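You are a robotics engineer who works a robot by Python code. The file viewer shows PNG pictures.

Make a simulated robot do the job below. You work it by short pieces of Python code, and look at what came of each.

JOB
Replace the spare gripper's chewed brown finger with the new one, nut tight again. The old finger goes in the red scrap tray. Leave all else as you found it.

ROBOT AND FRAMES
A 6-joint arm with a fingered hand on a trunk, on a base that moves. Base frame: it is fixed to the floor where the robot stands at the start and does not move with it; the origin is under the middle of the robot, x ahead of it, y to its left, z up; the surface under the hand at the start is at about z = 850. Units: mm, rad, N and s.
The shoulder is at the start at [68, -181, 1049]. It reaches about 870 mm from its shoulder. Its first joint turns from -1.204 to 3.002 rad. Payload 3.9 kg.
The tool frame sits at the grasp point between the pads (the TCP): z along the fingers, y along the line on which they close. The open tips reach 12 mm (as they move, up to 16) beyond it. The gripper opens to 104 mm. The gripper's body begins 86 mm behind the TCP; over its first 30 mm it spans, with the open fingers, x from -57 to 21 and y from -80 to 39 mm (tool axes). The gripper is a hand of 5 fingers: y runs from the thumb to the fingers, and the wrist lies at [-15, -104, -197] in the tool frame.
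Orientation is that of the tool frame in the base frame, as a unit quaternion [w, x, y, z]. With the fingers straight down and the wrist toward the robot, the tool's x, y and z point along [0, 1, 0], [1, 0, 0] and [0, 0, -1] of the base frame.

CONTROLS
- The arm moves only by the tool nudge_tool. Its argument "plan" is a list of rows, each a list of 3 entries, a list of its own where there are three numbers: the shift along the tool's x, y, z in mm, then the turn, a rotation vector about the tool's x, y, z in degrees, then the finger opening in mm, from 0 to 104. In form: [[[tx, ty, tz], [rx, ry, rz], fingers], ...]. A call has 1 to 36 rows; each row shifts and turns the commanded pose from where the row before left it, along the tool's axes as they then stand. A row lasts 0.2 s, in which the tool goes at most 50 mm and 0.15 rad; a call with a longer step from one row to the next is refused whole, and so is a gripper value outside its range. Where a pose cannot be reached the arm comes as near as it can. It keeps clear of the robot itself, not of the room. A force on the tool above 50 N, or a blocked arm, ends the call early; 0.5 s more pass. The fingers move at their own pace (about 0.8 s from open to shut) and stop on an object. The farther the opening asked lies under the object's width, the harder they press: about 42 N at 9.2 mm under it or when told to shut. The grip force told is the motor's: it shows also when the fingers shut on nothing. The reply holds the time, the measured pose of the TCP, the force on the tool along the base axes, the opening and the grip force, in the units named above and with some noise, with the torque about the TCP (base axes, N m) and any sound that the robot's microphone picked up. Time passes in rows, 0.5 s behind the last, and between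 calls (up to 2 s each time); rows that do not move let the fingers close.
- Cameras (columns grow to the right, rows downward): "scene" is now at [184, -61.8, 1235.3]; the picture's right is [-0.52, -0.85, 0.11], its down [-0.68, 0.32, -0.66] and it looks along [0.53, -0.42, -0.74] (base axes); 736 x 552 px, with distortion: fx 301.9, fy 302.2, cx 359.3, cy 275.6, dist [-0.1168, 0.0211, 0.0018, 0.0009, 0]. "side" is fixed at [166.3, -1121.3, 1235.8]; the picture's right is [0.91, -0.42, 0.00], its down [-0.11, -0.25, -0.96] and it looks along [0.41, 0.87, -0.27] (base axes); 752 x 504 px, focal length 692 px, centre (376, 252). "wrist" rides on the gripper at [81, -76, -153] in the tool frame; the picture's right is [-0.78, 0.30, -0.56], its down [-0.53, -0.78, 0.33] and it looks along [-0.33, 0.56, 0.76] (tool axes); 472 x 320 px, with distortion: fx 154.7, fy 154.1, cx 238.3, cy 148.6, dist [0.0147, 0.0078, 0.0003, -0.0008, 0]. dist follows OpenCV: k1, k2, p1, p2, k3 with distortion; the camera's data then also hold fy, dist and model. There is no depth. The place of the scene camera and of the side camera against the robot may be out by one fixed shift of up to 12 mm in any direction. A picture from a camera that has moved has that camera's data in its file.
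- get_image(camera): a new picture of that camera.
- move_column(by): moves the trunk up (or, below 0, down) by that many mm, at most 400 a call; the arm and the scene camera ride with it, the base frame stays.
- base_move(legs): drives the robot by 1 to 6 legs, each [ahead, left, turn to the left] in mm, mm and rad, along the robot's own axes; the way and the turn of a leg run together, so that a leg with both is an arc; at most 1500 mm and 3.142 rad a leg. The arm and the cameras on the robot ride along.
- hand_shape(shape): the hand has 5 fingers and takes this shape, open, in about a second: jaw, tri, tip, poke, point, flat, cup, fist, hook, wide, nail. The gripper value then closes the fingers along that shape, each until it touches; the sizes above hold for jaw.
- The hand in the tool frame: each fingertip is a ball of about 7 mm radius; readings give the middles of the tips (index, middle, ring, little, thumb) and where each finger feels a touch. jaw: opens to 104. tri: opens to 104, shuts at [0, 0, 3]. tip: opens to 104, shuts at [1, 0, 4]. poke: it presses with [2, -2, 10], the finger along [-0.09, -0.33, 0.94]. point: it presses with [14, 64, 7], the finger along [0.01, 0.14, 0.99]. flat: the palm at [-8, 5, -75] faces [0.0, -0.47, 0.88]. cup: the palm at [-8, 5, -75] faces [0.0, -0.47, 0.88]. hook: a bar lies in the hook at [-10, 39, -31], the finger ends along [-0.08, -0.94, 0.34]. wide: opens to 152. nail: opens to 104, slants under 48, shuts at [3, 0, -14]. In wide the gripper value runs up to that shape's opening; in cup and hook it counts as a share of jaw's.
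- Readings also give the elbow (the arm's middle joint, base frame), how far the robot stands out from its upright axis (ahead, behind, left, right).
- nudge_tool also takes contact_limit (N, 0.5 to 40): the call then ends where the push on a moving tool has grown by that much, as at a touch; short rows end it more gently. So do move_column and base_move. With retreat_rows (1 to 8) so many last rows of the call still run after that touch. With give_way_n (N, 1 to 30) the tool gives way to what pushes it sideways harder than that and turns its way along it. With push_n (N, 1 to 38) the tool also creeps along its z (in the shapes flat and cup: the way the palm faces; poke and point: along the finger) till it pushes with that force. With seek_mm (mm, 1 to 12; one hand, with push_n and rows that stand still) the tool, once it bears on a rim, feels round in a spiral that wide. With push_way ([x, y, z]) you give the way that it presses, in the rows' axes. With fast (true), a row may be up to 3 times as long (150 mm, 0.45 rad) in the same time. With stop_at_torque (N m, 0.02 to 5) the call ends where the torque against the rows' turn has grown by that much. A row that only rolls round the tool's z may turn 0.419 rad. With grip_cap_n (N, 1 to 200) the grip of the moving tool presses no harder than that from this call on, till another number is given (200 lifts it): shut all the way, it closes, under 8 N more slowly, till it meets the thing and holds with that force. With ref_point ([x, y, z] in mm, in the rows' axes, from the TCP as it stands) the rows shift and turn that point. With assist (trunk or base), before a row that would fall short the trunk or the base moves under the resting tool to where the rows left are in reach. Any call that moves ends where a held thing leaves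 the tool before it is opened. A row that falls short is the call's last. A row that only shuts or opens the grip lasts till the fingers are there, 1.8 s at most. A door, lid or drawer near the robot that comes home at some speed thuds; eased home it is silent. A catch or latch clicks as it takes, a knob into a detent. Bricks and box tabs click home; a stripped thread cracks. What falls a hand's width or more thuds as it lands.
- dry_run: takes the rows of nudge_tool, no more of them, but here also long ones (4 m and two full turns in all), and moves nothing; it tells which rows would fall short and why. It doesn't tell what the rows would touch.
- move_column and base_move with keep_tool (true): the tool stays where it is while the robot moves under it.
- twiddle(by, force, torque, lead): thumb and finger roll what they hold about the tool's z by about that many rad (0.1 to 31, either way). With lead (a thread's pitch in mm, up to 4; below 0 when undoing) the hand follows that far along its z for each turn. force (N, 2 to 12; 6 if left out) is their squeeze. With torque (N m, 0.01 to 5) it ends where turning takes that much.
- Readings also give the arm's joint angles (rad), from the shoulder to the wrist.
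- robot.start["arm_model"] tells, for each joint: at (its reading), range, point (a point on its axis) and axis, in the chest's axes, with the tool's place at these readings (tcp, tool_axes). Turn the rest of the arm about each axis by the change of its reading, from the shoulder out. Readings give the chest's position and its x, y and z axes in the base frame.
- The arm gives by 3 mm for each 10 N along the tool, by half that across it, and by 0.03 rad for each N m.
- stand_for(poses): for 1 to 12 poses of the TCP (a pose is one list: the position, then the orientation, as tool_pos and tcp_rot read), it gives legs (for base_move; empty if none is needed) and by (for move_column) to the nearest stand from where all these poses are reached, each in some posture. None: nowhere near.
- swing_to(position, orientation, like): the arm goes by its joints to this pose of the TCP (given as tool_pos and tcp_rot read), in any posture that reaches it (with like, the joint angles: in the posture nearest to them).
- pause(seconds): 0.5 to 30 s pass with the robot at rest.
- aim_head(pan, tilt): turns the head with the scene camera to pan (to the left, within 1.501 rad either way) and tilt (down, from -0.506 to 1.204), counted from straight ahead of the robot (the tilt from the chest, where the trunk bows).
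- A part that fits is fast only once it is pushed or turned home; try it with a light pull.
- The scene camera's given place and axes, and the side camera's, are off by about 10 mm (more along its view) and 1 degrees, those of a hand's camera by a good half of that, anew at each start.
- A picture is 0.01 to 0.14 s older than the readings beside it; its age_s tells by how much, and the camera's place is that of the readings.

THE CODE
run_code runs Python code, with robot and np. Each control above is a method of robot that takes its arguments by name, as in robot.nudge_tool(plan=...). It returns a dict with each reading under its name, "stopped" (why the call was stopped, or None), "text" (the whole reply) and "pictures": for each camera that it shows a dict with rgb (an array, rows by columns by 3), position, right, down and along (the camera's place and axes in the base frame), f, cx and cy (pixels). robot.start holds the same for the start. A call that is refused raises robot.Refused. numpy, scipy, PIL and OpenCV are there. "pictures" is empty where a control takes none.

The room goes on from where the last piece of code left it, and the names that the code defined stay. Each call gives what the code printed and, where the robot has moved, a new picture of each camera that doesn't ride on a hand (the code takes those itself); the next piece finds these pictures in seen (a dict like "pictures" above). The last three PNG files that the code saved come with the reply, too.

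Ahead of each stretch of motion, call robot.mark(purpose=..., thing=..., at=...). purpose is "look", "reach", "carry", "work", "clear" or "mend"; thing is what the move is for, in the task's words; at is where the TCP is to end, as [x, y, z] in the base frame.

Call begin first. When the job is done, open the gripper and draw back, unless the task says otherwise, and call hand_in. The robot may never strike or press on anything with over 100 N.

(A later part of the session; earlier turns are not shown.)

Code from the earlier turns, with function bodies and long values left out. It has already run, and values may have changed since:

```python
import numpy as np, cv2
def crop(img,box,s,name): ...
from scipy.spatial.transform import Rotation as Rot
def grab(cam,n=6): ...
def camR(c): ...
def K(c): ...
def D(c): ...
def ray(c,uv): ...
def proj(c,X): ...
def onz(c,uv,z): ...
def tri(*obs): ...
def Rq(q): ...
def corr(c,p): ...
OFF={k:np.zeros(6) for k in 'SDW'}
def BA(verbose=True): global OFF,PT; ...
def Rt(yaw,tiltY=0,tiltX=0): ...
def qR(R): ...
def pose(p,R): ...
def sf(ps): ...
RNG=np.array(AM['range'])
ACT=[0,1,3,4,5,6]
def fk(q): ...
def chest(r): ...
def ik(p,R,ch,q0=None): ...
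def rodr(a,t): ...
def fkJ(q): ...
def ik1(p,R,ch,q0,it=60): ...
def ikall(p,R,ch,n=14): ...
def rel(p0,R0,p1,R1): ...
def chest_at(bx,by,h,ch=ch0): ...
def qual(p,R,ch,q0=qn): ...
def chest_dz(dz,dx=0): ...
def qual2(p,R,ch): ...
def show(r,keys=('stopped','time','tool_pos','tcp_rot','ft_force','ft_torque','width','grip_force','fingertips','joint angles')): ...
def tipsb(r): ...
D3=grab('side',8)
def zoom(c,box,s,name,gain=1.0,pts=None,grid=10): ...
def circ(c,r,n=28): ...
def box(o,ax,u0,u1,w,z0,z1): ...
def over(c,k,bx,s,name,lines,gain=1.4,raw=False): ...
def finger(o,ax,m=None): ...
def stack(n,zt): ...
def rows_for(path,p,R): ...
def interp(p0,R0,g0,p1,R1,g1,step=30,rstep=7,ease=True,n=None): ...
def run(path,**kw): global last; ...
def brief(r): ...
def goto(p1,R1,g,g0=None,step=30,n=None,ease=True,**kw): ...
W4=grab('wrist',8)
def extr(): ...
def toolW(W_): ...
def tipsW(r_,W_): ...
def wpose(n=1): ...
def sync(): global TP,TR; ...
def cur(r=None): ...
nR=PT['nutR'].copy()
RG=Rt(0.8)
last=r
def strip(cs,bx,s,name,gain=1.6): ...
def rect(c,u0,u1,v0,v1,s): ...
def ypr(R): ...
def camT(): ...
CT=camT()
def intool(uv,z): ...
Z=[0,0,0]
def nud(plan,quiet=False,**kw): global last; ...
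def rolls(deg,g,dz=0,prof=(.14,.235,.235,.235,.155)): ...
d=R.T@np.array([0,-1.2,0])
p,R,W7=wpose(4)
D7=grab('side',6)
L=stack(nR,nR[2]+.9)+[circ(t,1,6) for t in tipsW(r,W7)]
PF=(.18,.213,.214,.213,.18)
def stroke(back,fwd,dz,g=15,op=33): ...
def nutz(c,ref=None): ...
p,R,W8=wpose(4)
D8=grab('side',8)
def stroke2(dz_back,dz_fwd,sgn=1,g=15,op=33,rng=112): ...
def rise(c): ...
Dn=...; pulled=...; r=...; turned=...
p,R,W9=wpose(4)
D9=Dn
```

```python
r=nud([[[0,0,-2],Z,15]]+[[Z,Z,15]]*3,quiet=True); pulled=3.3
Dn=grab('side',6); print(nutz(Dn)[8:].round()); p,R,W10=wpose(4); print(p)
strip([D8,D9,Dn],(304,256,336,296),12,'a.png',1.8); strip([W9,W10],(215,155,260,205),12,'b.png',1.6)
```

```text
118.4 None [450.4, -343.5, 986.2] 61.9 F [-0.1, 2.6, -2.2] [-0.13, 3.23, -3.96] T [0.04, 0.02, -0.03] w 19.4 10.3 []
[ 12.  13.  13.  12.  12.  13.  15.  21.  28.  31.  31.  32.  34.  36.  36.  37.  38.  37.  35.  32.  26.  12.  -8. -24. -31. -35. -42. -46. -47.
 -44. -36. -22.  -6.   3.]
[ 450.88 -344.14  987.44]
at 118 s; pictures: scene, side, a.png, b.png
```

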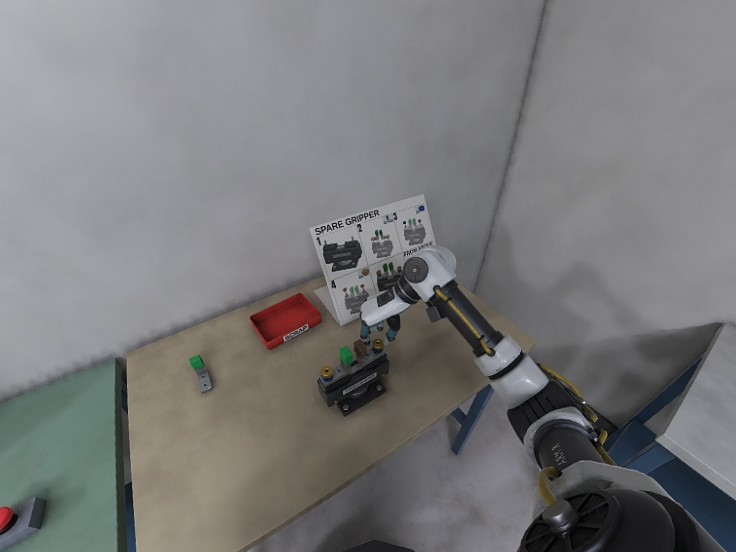

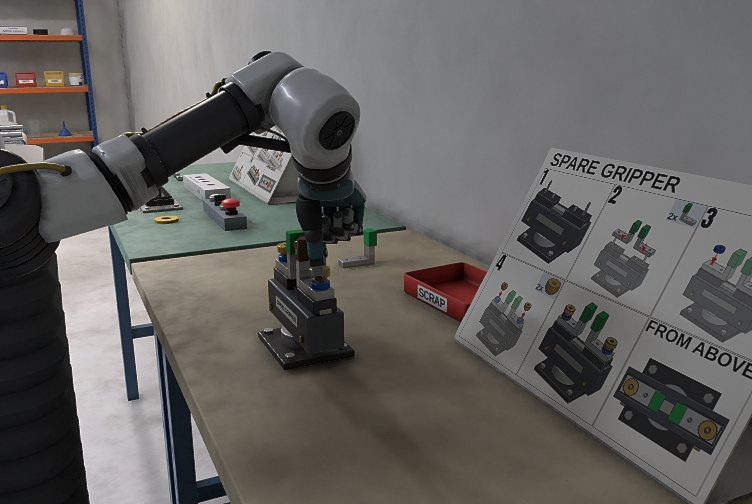

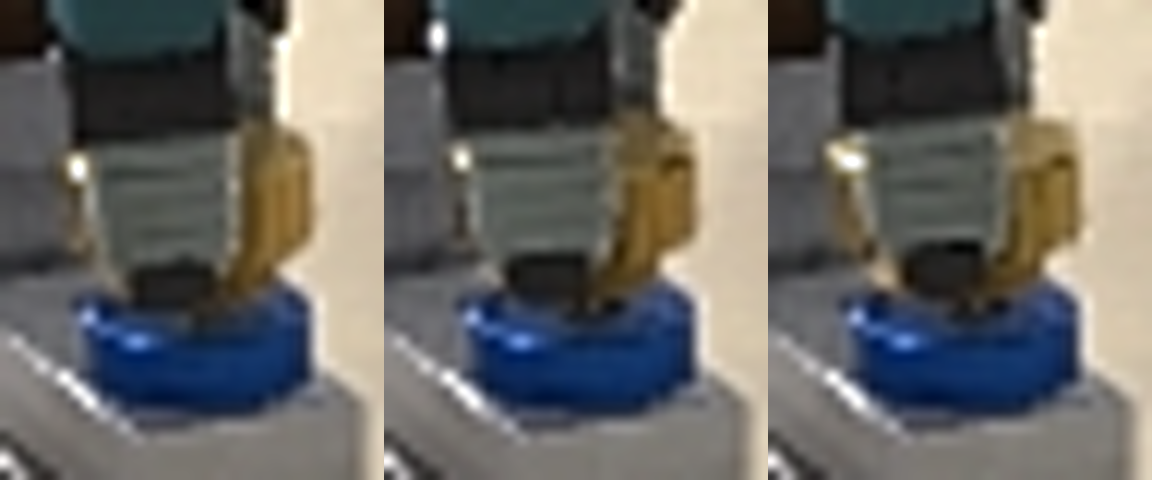

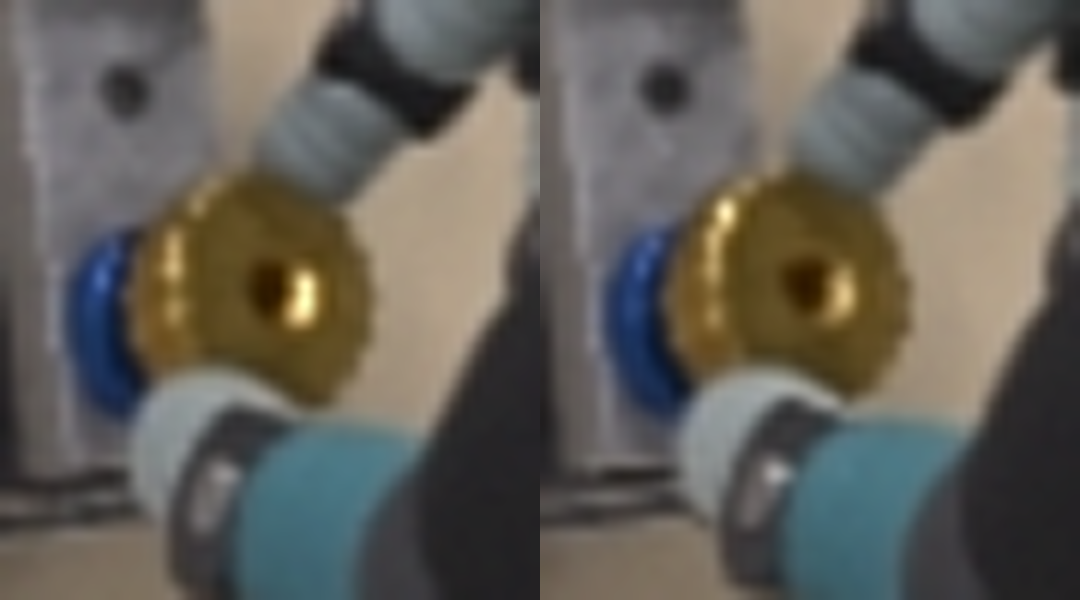

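```python
def edge(c):
    pr=nutz(c); 
    k=np.argmax(pr); 
    for j in range(k,len(pr)-1):
        if pr[j]>=20>pr[j+1]: return 250+j+(pr[j]-20)/(pr[j]-pr[j+1])
print([round(edge(c),2) for c in (D3,D7,D8,D9,Dn)])
pulled=4.3
for i in range(2):
    r=nud(stroke2(pulled,-.31)+stroke2(0,-.31),quiet=True); pulled=0
    if r['stopped']: break
    r=nud(stroke2(0,-.31)+stroke2(0,-.31)+[[[0,0,-3],Z,15]]+[[Z,Z,15]]*3,quiet=True); pulled=3; turned+=448
    Dn=grab('side',6); print(turned,edge(Dn),(edge(D3)-edge(Dn))*1.33)
    if r['stopped'] or r['mean force'][2]>-1.5: break
p,R,W10=wpose(4); D10=Dn; print(p,ypr(R),turned)
strip([D3,D9,D10],(304,256,336,296),12,'a.png',1.8); strip([W9,W10],(215,155,260,205),12,'b.png',1.6)
```

```text
[np.float64(280.8), np.float64(280.33), np.float64(278.91), np.float64(278.41), np.float64(278.42)]
128.6 None [450.5, -342.9, 985.9] 62.1 F [1.1, 3.0, -0.5] None T [0.02, -0.01, -0.01] w 21.5 10.0 []
138.3 None [450.5, -343.9, 988.8] 62.0 F [-0.1, 1.3, -1.0] [0.65, 2.0, -1.02] T [0.02, -0.03, 0.02] w 20.9 10.1 []
1442 277.28333333333336 4.677166666666647
[ 451.67 -343.96  989.36] (61.9, array([ 0.33, -0.01])) 1442
at 138 s; pictures: scene, side, a.png, b.png
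```

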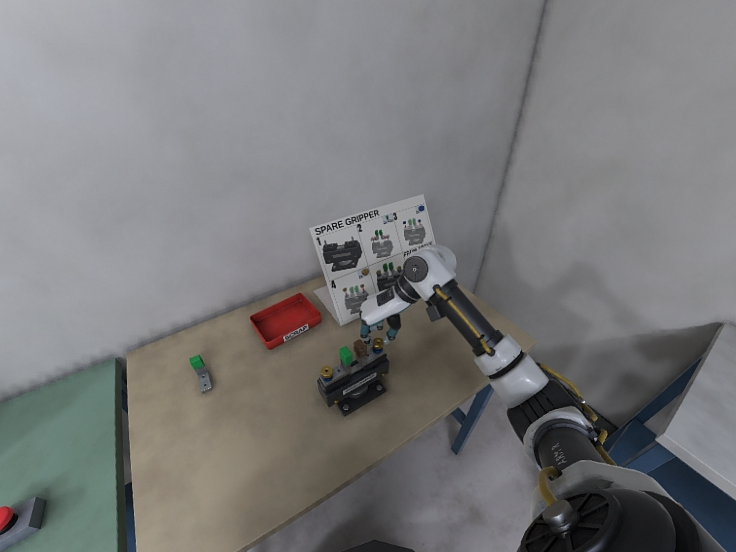

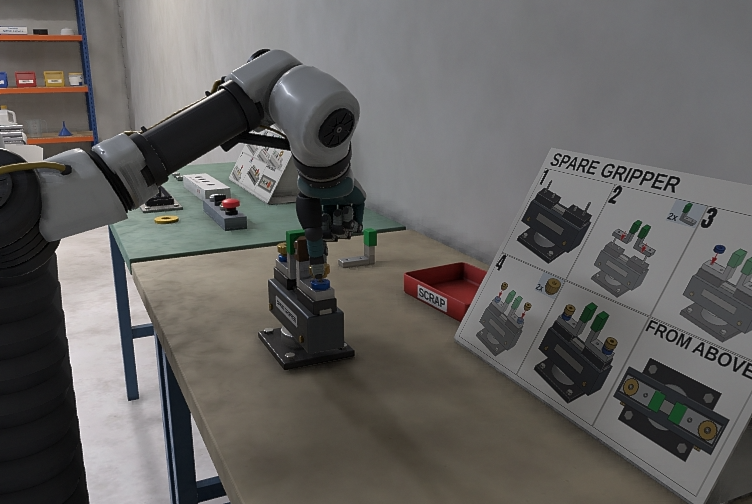

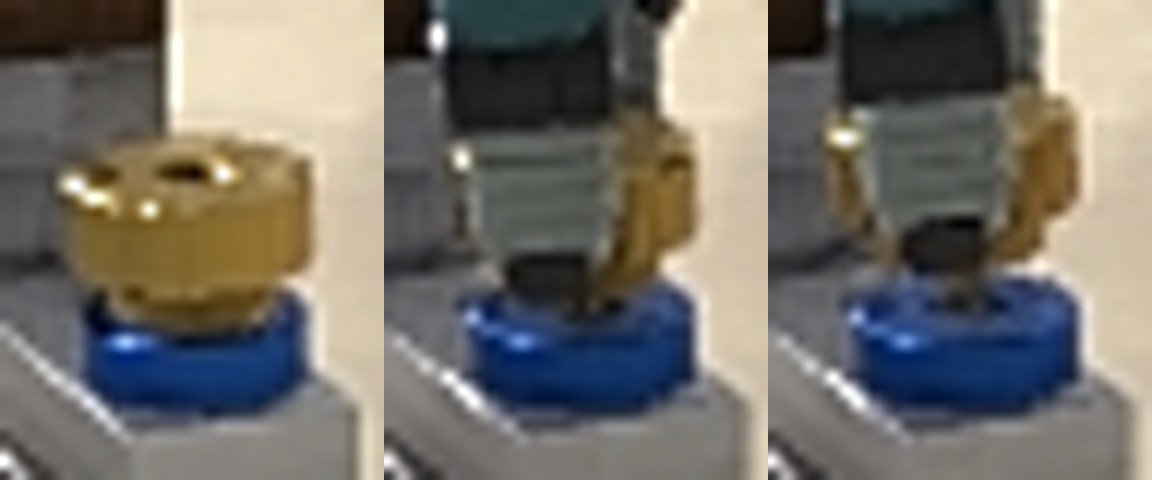

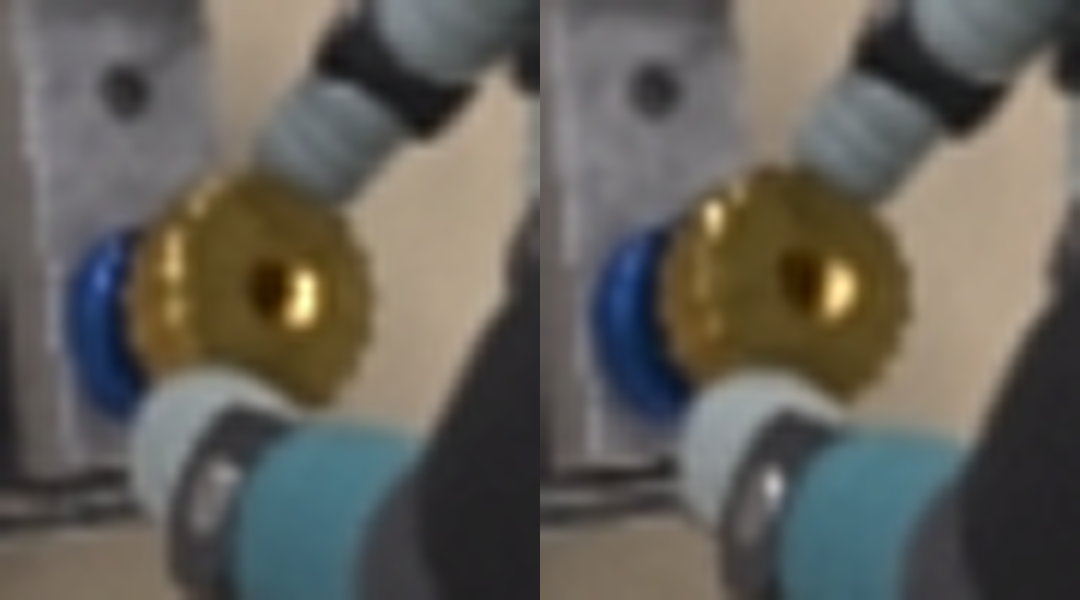

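```python
from scipy.spatial.transform import Slerp
from scipy.ndimage import gaussian_filter1d
def flow(wps,vmax=40,v0=5,v1=5,acc=9,rmax=7.5,rad=10):
    """wps: [(p,R,g)...] first = start. Rounded polyline, speed in mm per row."""
    P=np.array([w[0] for w in wps],float); Rs=Rot.from_matrix([w[1] for w in wps]); G=np.array([w[2] for w in wps],float)
    ang=np.degrees((Rs[:-1].inv()*Rs[1:]).magnitude())
    seg=np.maximum(np.maximum(np.linalg.norm(np.diff(P,axis=0),axis=1),ang*vmax/rmax),1e-3); S=np.r_[0,np.cumsum(seg)]
    s=np.linspace(0,S[-1],int(S[-1]*2)+2); ds=s[1]
    Q=np.c_[[np.interp(s,S,P[:,i]) for i in range(3)]].T
    m=min(len(s)-1,int(4*rad/ds)); Qe=np.r_[2*Q[0]-Q[m:0:-1],Q,2*Q[-1]-Q[-2:-m-2:-1]]
    Q=gaussian_filter1d(Qe,rad/ds,axis=0,mode='nearest')[m:m+len(s)]; Q[0]=P[0];Q[-1]=P[-1]
    v=np.minimum(vmax,np.minimum(np.sqrt(v0**2+2*acc*s),np.sqrt(v1**2+2*acc*(S[-1]-s))))
    T=np.r_[0,np.cumsum(ds/v[1:])]; n=int(np.ceil(T[-1])); ss=np.interp(np.arange(1,n+1)*T[-1]/n,T,s); ss=np.minimum(ss,S[-1])
    sl=Slerp(S,Rs)
    return [(np.array([np.interp(a,s,Q[:,i]) for i in range(3)]),sl(a).as_matrix(),float(np.interp(a,S,G))) for a in ss]
def check(path,ch=None):
    ch=ch or chest(last); q=np.array(last['joint angles']); w=[0,1e9,1e9]
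    for p,R,g in path:
        q,e,s=ik1(p,R,ch,q); w=[max(w[0],e),min(w[1],s),min(w[2],np.min(np.minimum(q-RNG[:,0],RNG[:,1]-q)[ACT]))]
    return len(path),np.round(w,2)
NUTREF=dict(r=r,W=W10,D=D10,p=p.copy(),R=R.copy())
NP=np.array([500,-525,867.]); RN=Rt(30)
robot.mark(purpose='carry',thing='nut',at=NP.tolist())
p,R=cur()
path=flow([(p,R,15),(p+[0,0,30],R,15),([470,-420,p[2]+22],Rt(50),15),(NP+[0,0,50],RN,15),(NP+[0,0,9],RN,15)],v0=3,acc=6,rad=7)
print(check(path)); print(np.array([a[0] for a in path]))
r=run(path); p,R,W11=wpose(4); D11=grab('side',8); S11=grab('scene',6); print(p,ypr(R))
zoom(D11,(290,255,350,310),14,'a.png',1.6); zoom(D11,(360,330,480,440),7,'b.png',1.6); zoom(W11,(195,145,275,225),10,'c.png',1.5)
```

```text
(13, array([ 0.04, 39.11,  0.41]))
[[ 451.67 -343.96  995.64]
 [ 451.7  -344.09 1007.51]
 [ 453.26 -350.55 1017.92]
 [ 458.57 -372.58 1016.35]
 [ 465.39 -400.88 1013.37]
 [ 473.17 -431.09 1001.37]
 [ 481.28 -459.48  975.88]
 [ 488.81 -485.83  952.2 ]
 [ 495.14 -507.99  932.28]
 [ 499.55 -523.42  914.91]
 [ 500.   -525.    896.69]
 [ 500.   -525.    883.47]
 [ 500.   -525.    876.  ]]
time: 142.2
tool_pos: [499.0, -525.0, 873.0]
tcp_rot: [-0.003, 0.5, 0.866, -0.001]
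ft_force: [0.6, 0.9, -0.9]
ft_torque: [-0.03, -0.02, -0.04]
width: 23.6
grip_force: 4.7
fingertips: [[-0.5, 16.0, 3.4], [-9.4, -2.7, -57.3], [-26.4, -5.6, -63.0], [-36.2, -6.5, -69.3], [-0.1, -20.2, 1.9]]
touch: [[1.0, 10.4, 4.4], -, -, -, [0.6, -13.8, 1.5]]
joint angles: [0.55, 0.719, 0.0, 0.909, 1.136, -1.223, -1.033]
joints allow a turn about the tool's z of: [2.618, -0.175]
[ 498.38 -526.78  876.1 ] (30.0, array([-0.26, -0.07]))
at 142 s; pictures: scene, side, a.png, b.png, c.png
```

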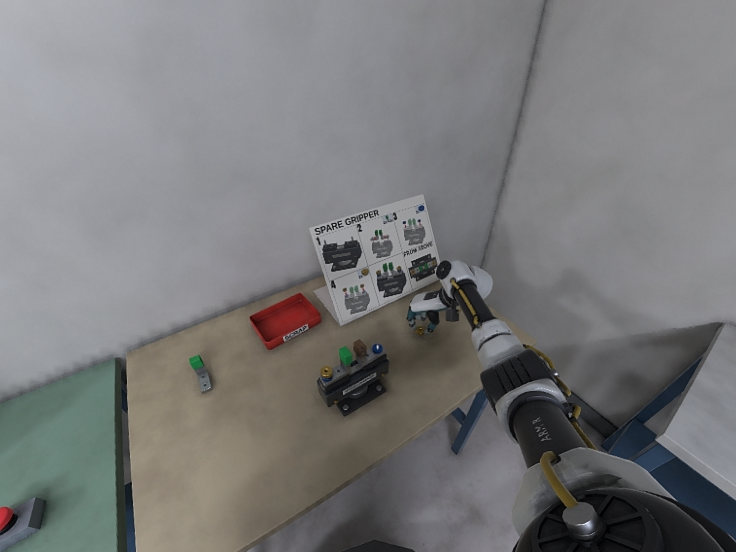

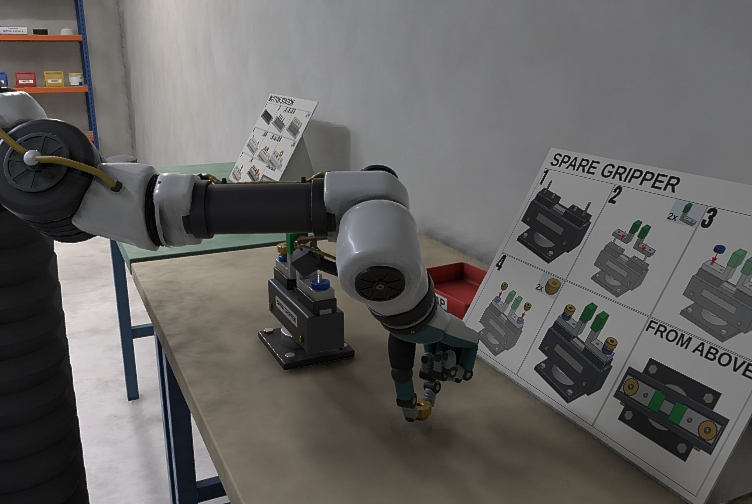

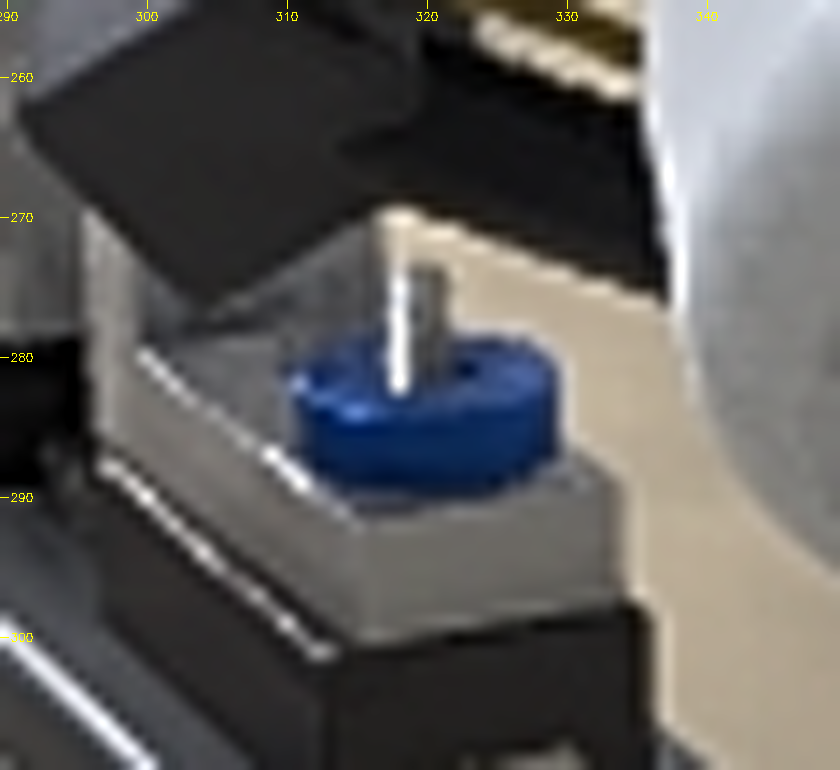

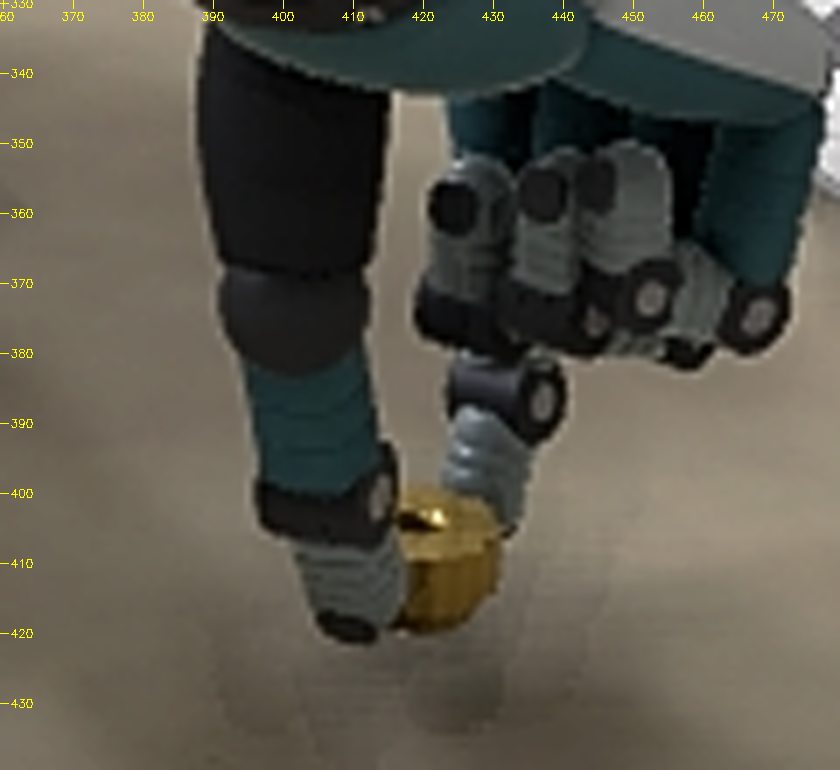

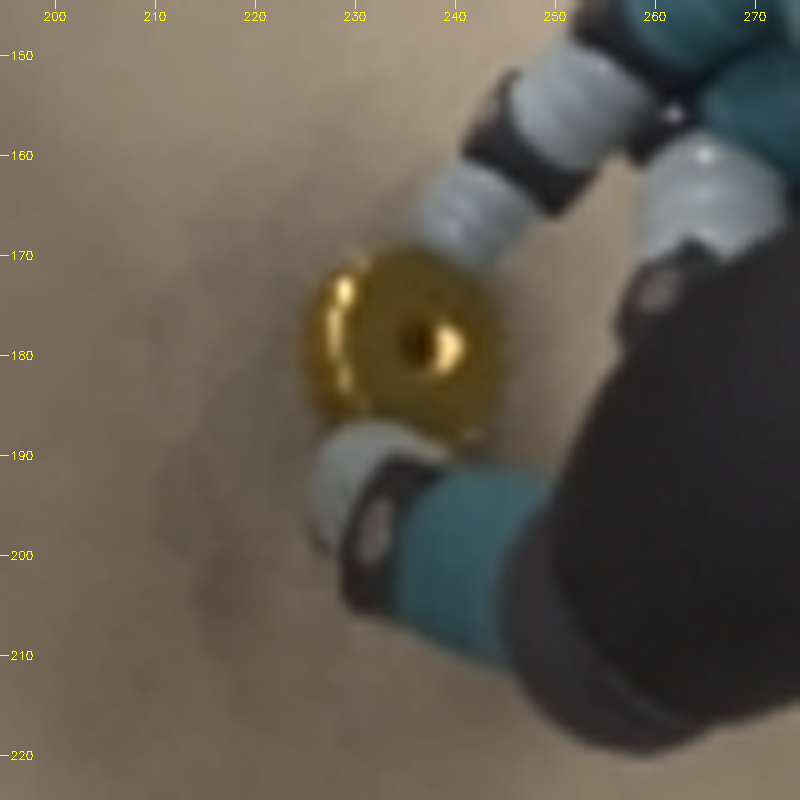

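```python
r=nud([[[0,0,2.5],Z,15]]*6,contact_limit=2.5)
p,R,W12=wpose(4); D12=grab('side',8); print(p,ypr(R))
zoom(D12,(385,380,455,440),12,'b.png',1.8,pts=proj(corr(D12,OFF['D']),tipsW(r,W12))); zoom(W12,(195,145,275,225),10,'c.png',1.5)
```

```text
time: 144.0
tool_pos: [500.1, -524.1, 863.9]
tcp_rot: [-0.002, 0.5, 0.866, 0.0]
ft_force: [-0.5, 0.1, -0.2]
ft_torque: [-0.01, 0.03, 0.0]
width: 23.0
grip_force: 5.8
fingertips: [[-0.5, 16.0, 3.4], [-9.4, -1.8, -58.3], [-24.9, -4.4, -64.8], [-36.9, -5.3, -69.9], [0.4, -19.8, 3.1]]
touch: [[1.3, 11.3, 4.3], -, -, -, [-0.5, -13.9, 2.0]]
joint angles: [0.569, 0.705, 0.0, 0.866, 1.127, -1.211, -1.063]
joints allow a turn about the tool's z of: [2.618, -0.175]
stopped in row 6: the force on the tool changed by as much as was asked; the commanded pose now lies on the row's line, as far along as the tool got
[ 498.34 -525.07  867.18] (29.9, array([-0.26, -0.  ]))
at 144 s; pictures: scene, side, b.png, c.png
```

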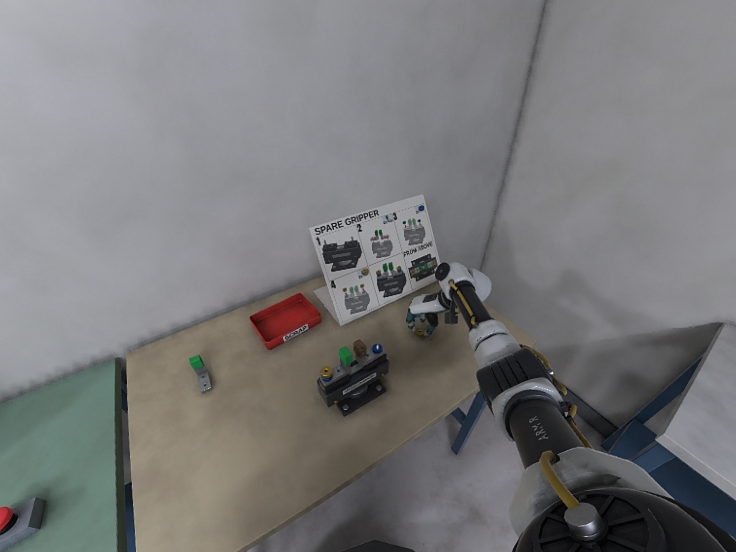

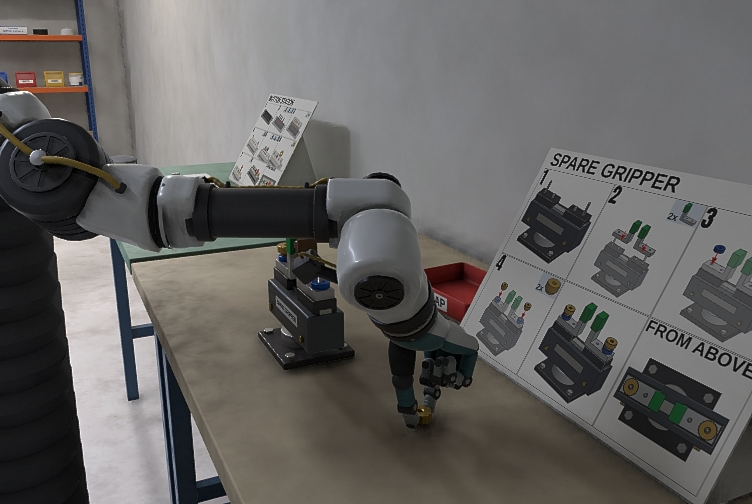

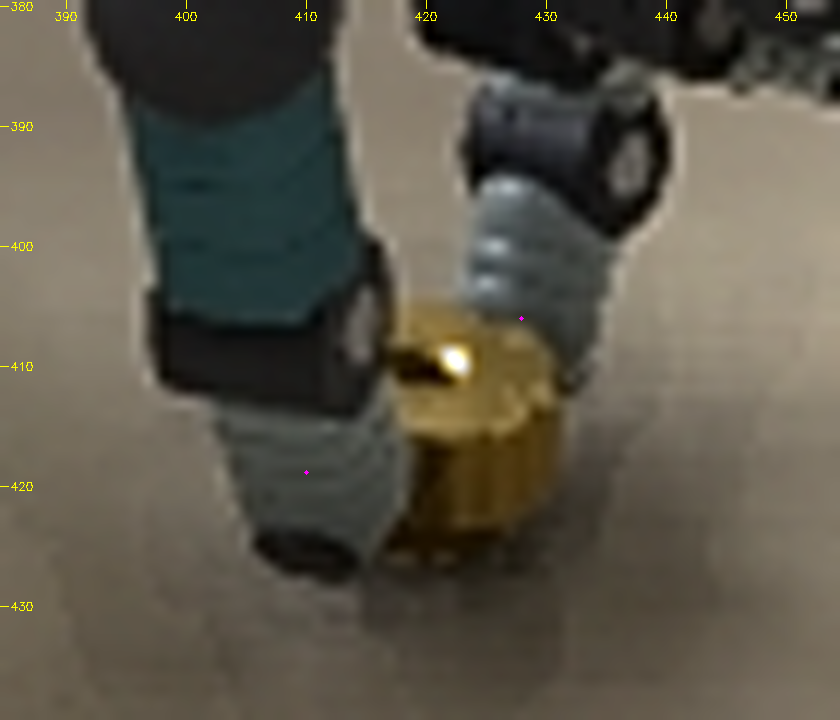

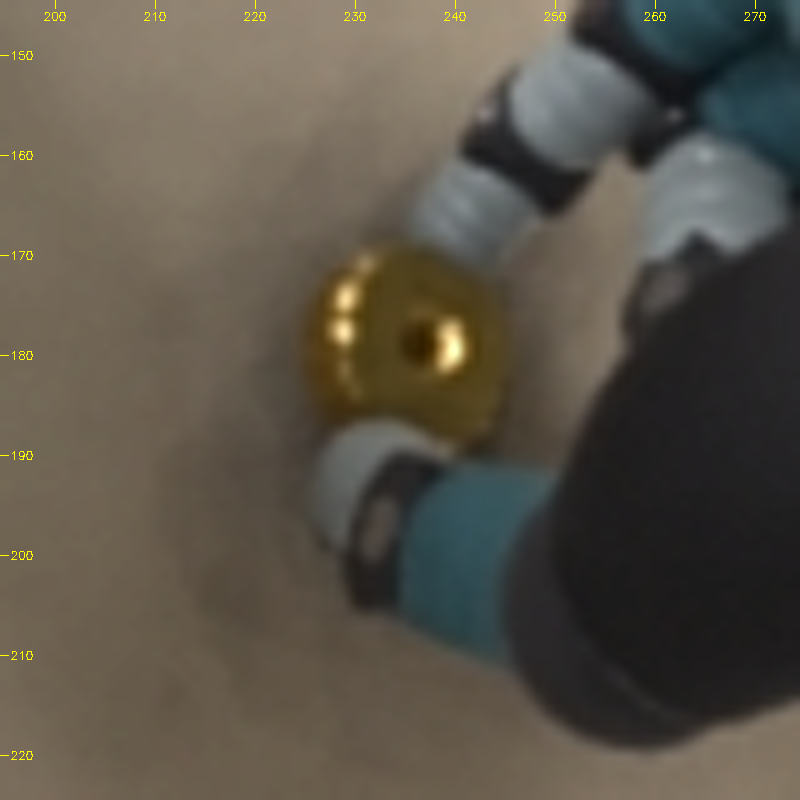

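```python
NUTPARK=dict(r=r,p=p.copy(),R=R.copy(),W=W12)
robot.mark(purpose='clear',thing='nut',at=[500,-525,900])
r=nud([[Z,Z,36]],quiet=True); W13=grab('wrist',6); D13=grab('side',6); NUTPARK.update(W2=W13,D2=D13,r2=r)
robot.mark(purpose='reach',thing='blue spacer',at=[float(nR[0]),float(nR[1]),968])
p,R=cur(); SP=np.array([nR[0]+.3,nR[1]+.3,968.])
path=flow([(p,R,36),(p+[0,0,45],R,38),([470,-410,1005],Rt(8),38),(SP+[0,0,42],RG,38),(SP,RG,38)],v0=6,v1=3,acc=8,rad=9)
print(check(path))
r=run(path); p,R,W14=wpose(6); D14=grab('side',8); print(p,ypr(R),tipsW(r,W14)[[0,4]])
L=stack(nR,nR[2])[2:]+[circ(t,1,6) for t in tipsW(r,W14)]+[circ(nR+[0,0,-6],3,12)]
over(D14,'D',(285,250,355,310),14,'a.png',L,1.7);over(W14,'W',(205,145,275,215),12,'b.png',L,1.6); zoom(W13,(205,145,275,215),10,'c.png',1.5)
```

```text
145.3 None [500.2, -524.0, 863.8] 30.0 F [0.1, -0.9, 0.5] [0.08, 0.01, 0.36] T [0.01, -0.02, 0.0] w 36.2 0.1 []
(12, array([ 0.02, 40.96,  0.41]))
time: 148.9
tool_pos: [450.6, -343.0, 967.1]
tcp_rot: [0.0, 0.701, 0.713, 0.0]
ft_force: [-0.5, 0.3, -0.2]
ft_torque: [-0.04, 0.02, -0.02]
width: 37.2
grip_force: 0.0
fingertips: [[-0.2, 26.0, 4.0], [-8.7, -2.8, -46.9], [-25.9, -7.2, -54.4], [-35.5, -8.4, -62.0], [0.0, -27.9, 2.6]]
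joint angles: [0.059, 0.559, 0.0, 2.051, 0.471, -1.4, 0.234]
joints allow a turn about the tool's z of: [1.745, -1.571]
[ 450.67 -343.46  967.89] (1.0, array([-0.05, -0.08])) [[ 476.66 -343.23  963.86]
 [ 422.77 -343.93  965.31]]
at 149 s; pictures: scene, side, a.png, b.png, c.png
```

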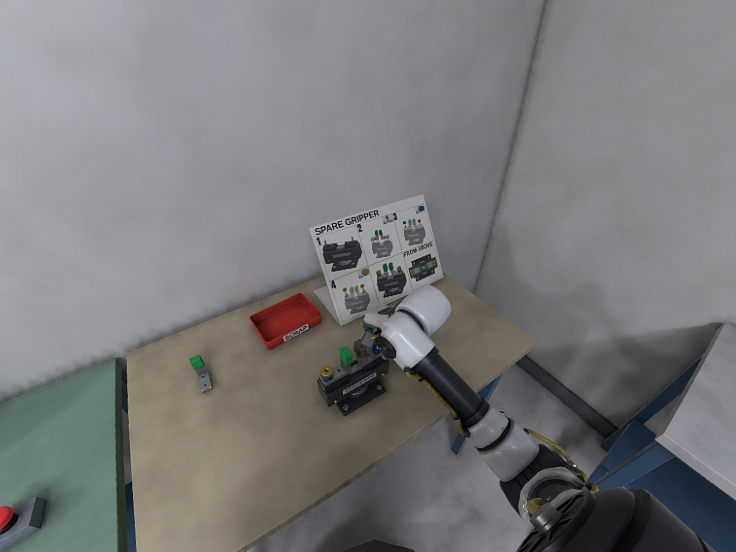

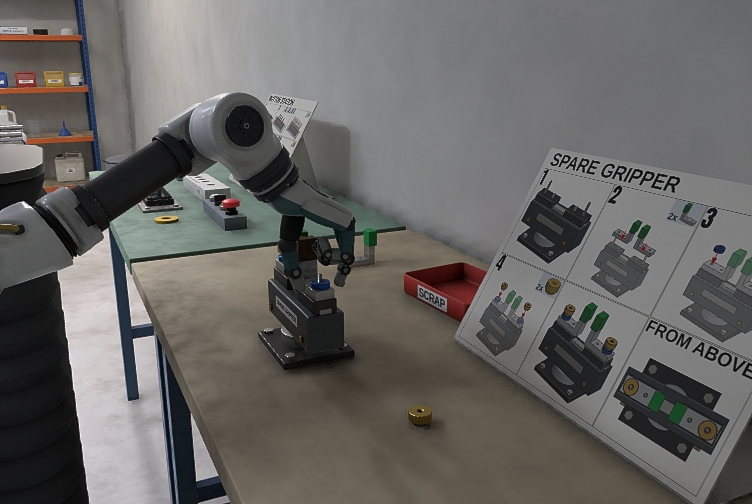

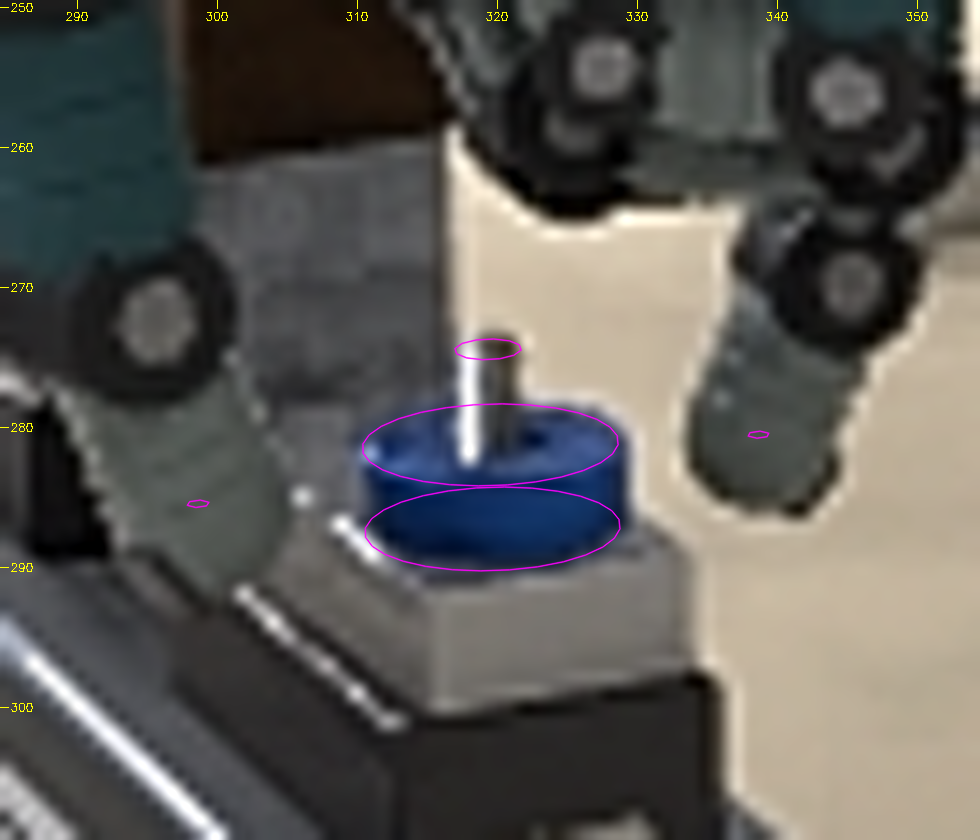

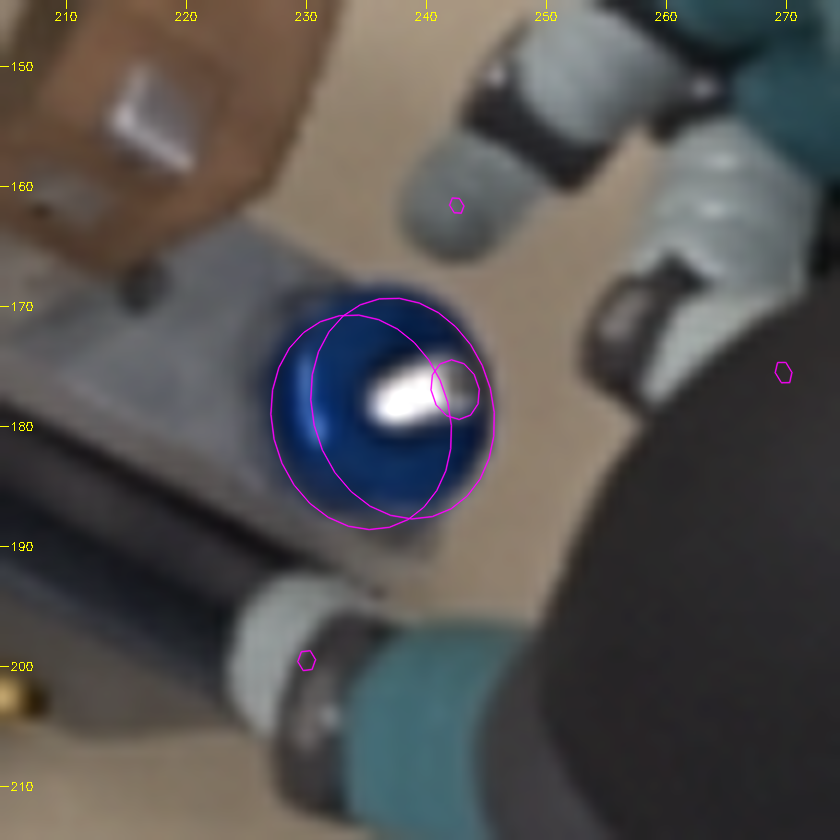

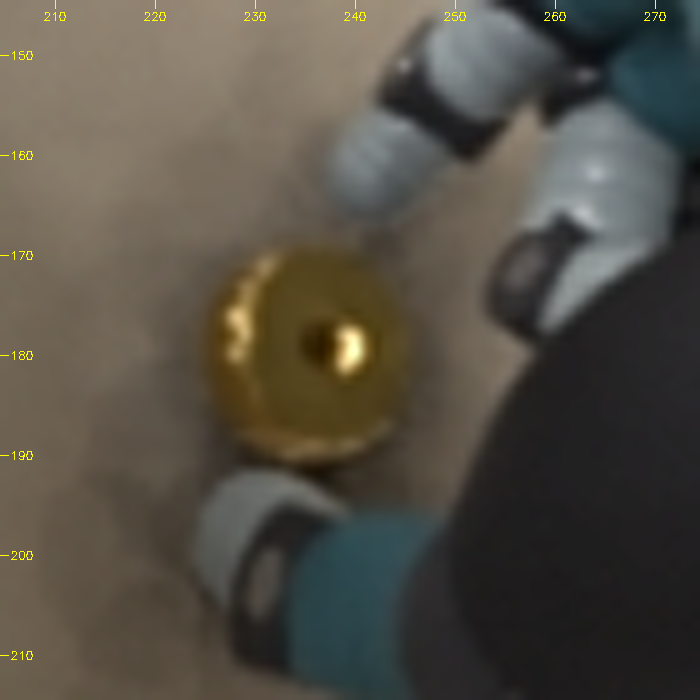

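```python
r=nud([[Z,Z,14],[Z,Z,14]],grip_cap_n=8); p,R,W15=wpose(6); D15=grab('side',6)
SPREF=dict(r=r,p=p.copy(),R=R.copy(),W=W15,D=D15)
if r['width']>17:
    SPP=np.array([505,-465,864.])
    robot.mark(purpose='carry',thing='blue spacer',at=SPP.tolist())
    path=flow([(p,R,14),(p+[0,0,38],R,14),([470,-410,1000],Rt(5),14),(SPP+[0,0,50],Rt(10),14),(SPP+[0,0,9],Rt(10),14)],v0=2.5,acc=5,rad=7)
    print(check(path)); r=run(path)
p,R,W16=wpose(6); D16=grab('side',8); print(p,ypr(R))
strip([W15,W16],(215,150,265,205),11,'a.png',1.8); zoom(D16,(370,345,450,430),11,'b.png',1.8); zoom(D15,(285,250,355,310),12,'c.png',1.7)
```

```text
time: 150.7
tool_pos: [450.9, -343.0, 967.3]
tcp_rot: [0.0, 0.701, 0.713, 0.001]
ft_force: [0.4, -0.1, 0.5]
mean force: [0.45, -0.33, 0.04]
ft_torque: [-0.01, 0.0, -0.02]
width: 17.3
grip_force: 3.9
fingertips: [[1.4, 15.6, 5.4], [-7.7, -3.1, -54.8], [-24.8, -7.2, -62.0], [-35.6, -7.6, -67.3], [0.2, -19.3, 3.5]]
touch: [[2.8, 11.4, 4.7], -, -, -, [-0.9, -11.3, 3.4]]
joint angles: [0.061, 0.559, 0.0, 2.051, 0.471, -1.4, 0.234]
joints allow a turn about the tool's z of: [1.745, -1.571]
(13, array([ 0.02, 56.09,  0.43]))
time: 154.3
tool_pos: [504.9, -464.5, 871.0]
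tcp_rot: [-0.003, 0.645, 0.764, 0.001]
ft_force: [0.6, -0.1, -0.4]
ft_torque: [0.0, -0.05, 0.0]
width: 19.3
grip_force: 8.1
fingertips: [[1.1, 15.4, 3.7], [-7.8, -2.8, -58.3], [-25.0, -5.1, -64.6], [-37.7, -5.6, -70.5], [0.2, -19.3, 3.5]]
touch: [[1.8, 9.9, 4.2], -, -, -, [-1.0, -13.4, 3.4]]
joint angles: [0.272, 0.644, 0.0, 1.367, 0.824, -1.059, -0.335]
joints allow a turn about the tool's z of: [2.443, -0.873]
[ 504.53 -465.21  873.05] (9.7, array([-0.1 ,  0.22]))
at 154 s; pictures: scene, side, a.png, b.png, c.png
```

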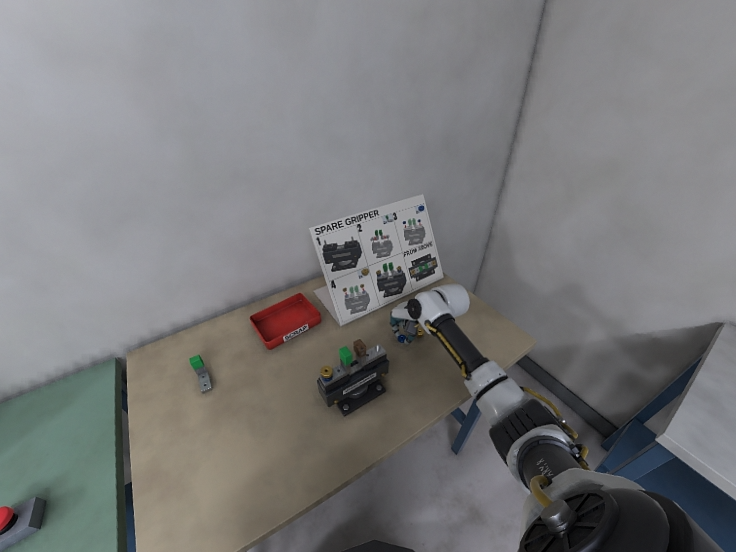

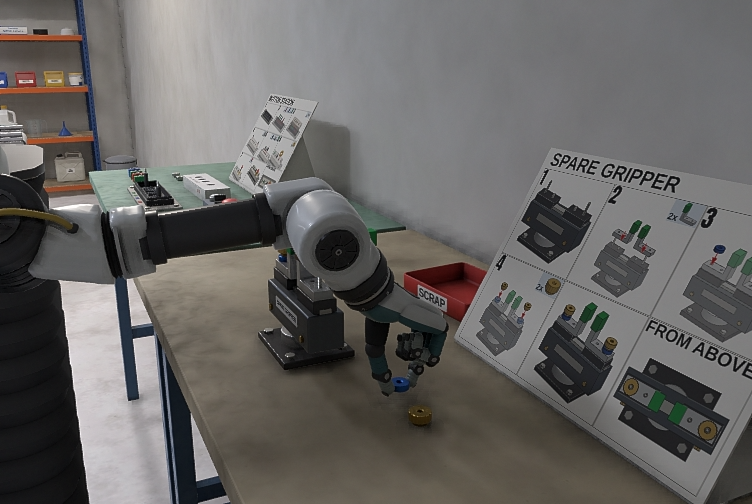

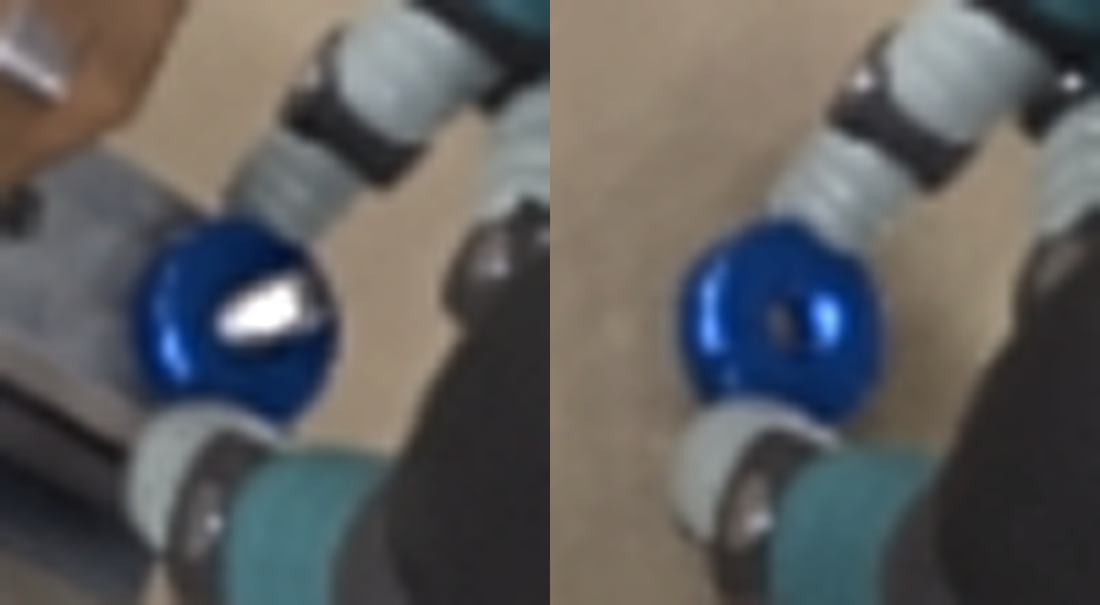

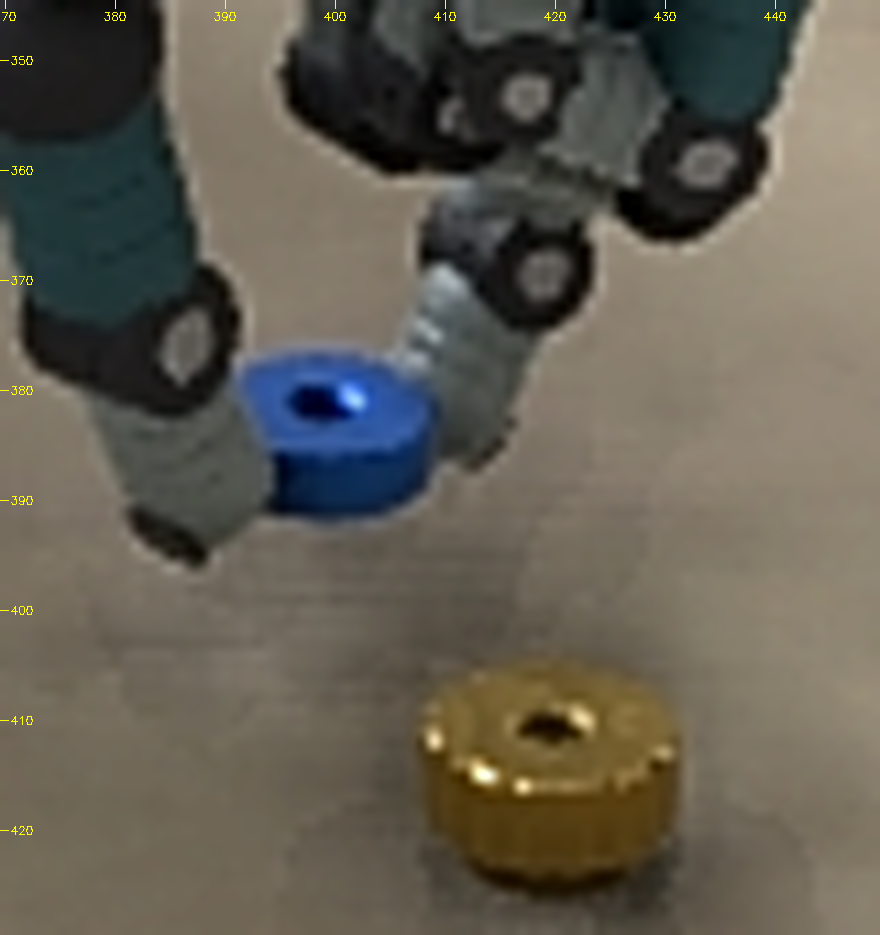

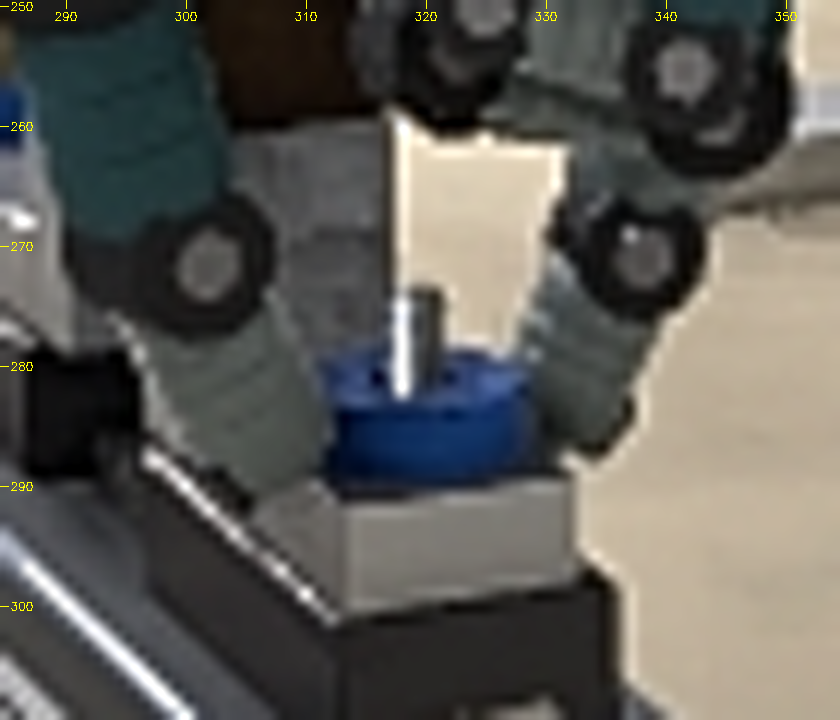

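```python
r=nud([[[0,0,2.5],Z,14]]*6,contact_limit=2.0)
p,R,W17=wpose(4); D17=grab('side',8); print(p,ypr(R))
strip([D16,D17],(375,360,430,410),10,'b.png',1.8); strip([W16,W17],(215,150,265,205),11,'a.png',1.8)
```

```text
time: 155.9
tool_pos: [504.4, -466.1, 863.6]
tcp_rot: [-0.003, 0.645, 0.764, 0.001]
ft_force: [-0.1, -0.7, -0.1]
ft_torque: [-0.01, 0.04, -0.01]
width: 17.3
grip_force: 7.9
fingertips: [[-0.4, 14.4, 4.3], [-7.8, -2.8, -58.3], [-25.0, -5.1, -64.6], [-37.7, -5.6, -70.5], [2.4, -18.0, 2.8]]
touch: [[0.0, 11.3, 3.9], -, -, -, [0.3, -13.6, 2.9]]
joint angles: [0.274, 0.634, 0.0, 1.342, 0.822, -1.044, -0.354]
joints allow a turn about the tool's z of: [2.269, -0.698]
stopped in row 6: the force on the tool changed by as much as was asked; the commanded pose now lies on the row's line, as far along as the tool got
[ 503.5  -465.37  863.55] (9.8, array([-0.01,  0.25]))
at 156 s; pictures: scene, side, b.png, a.png
```

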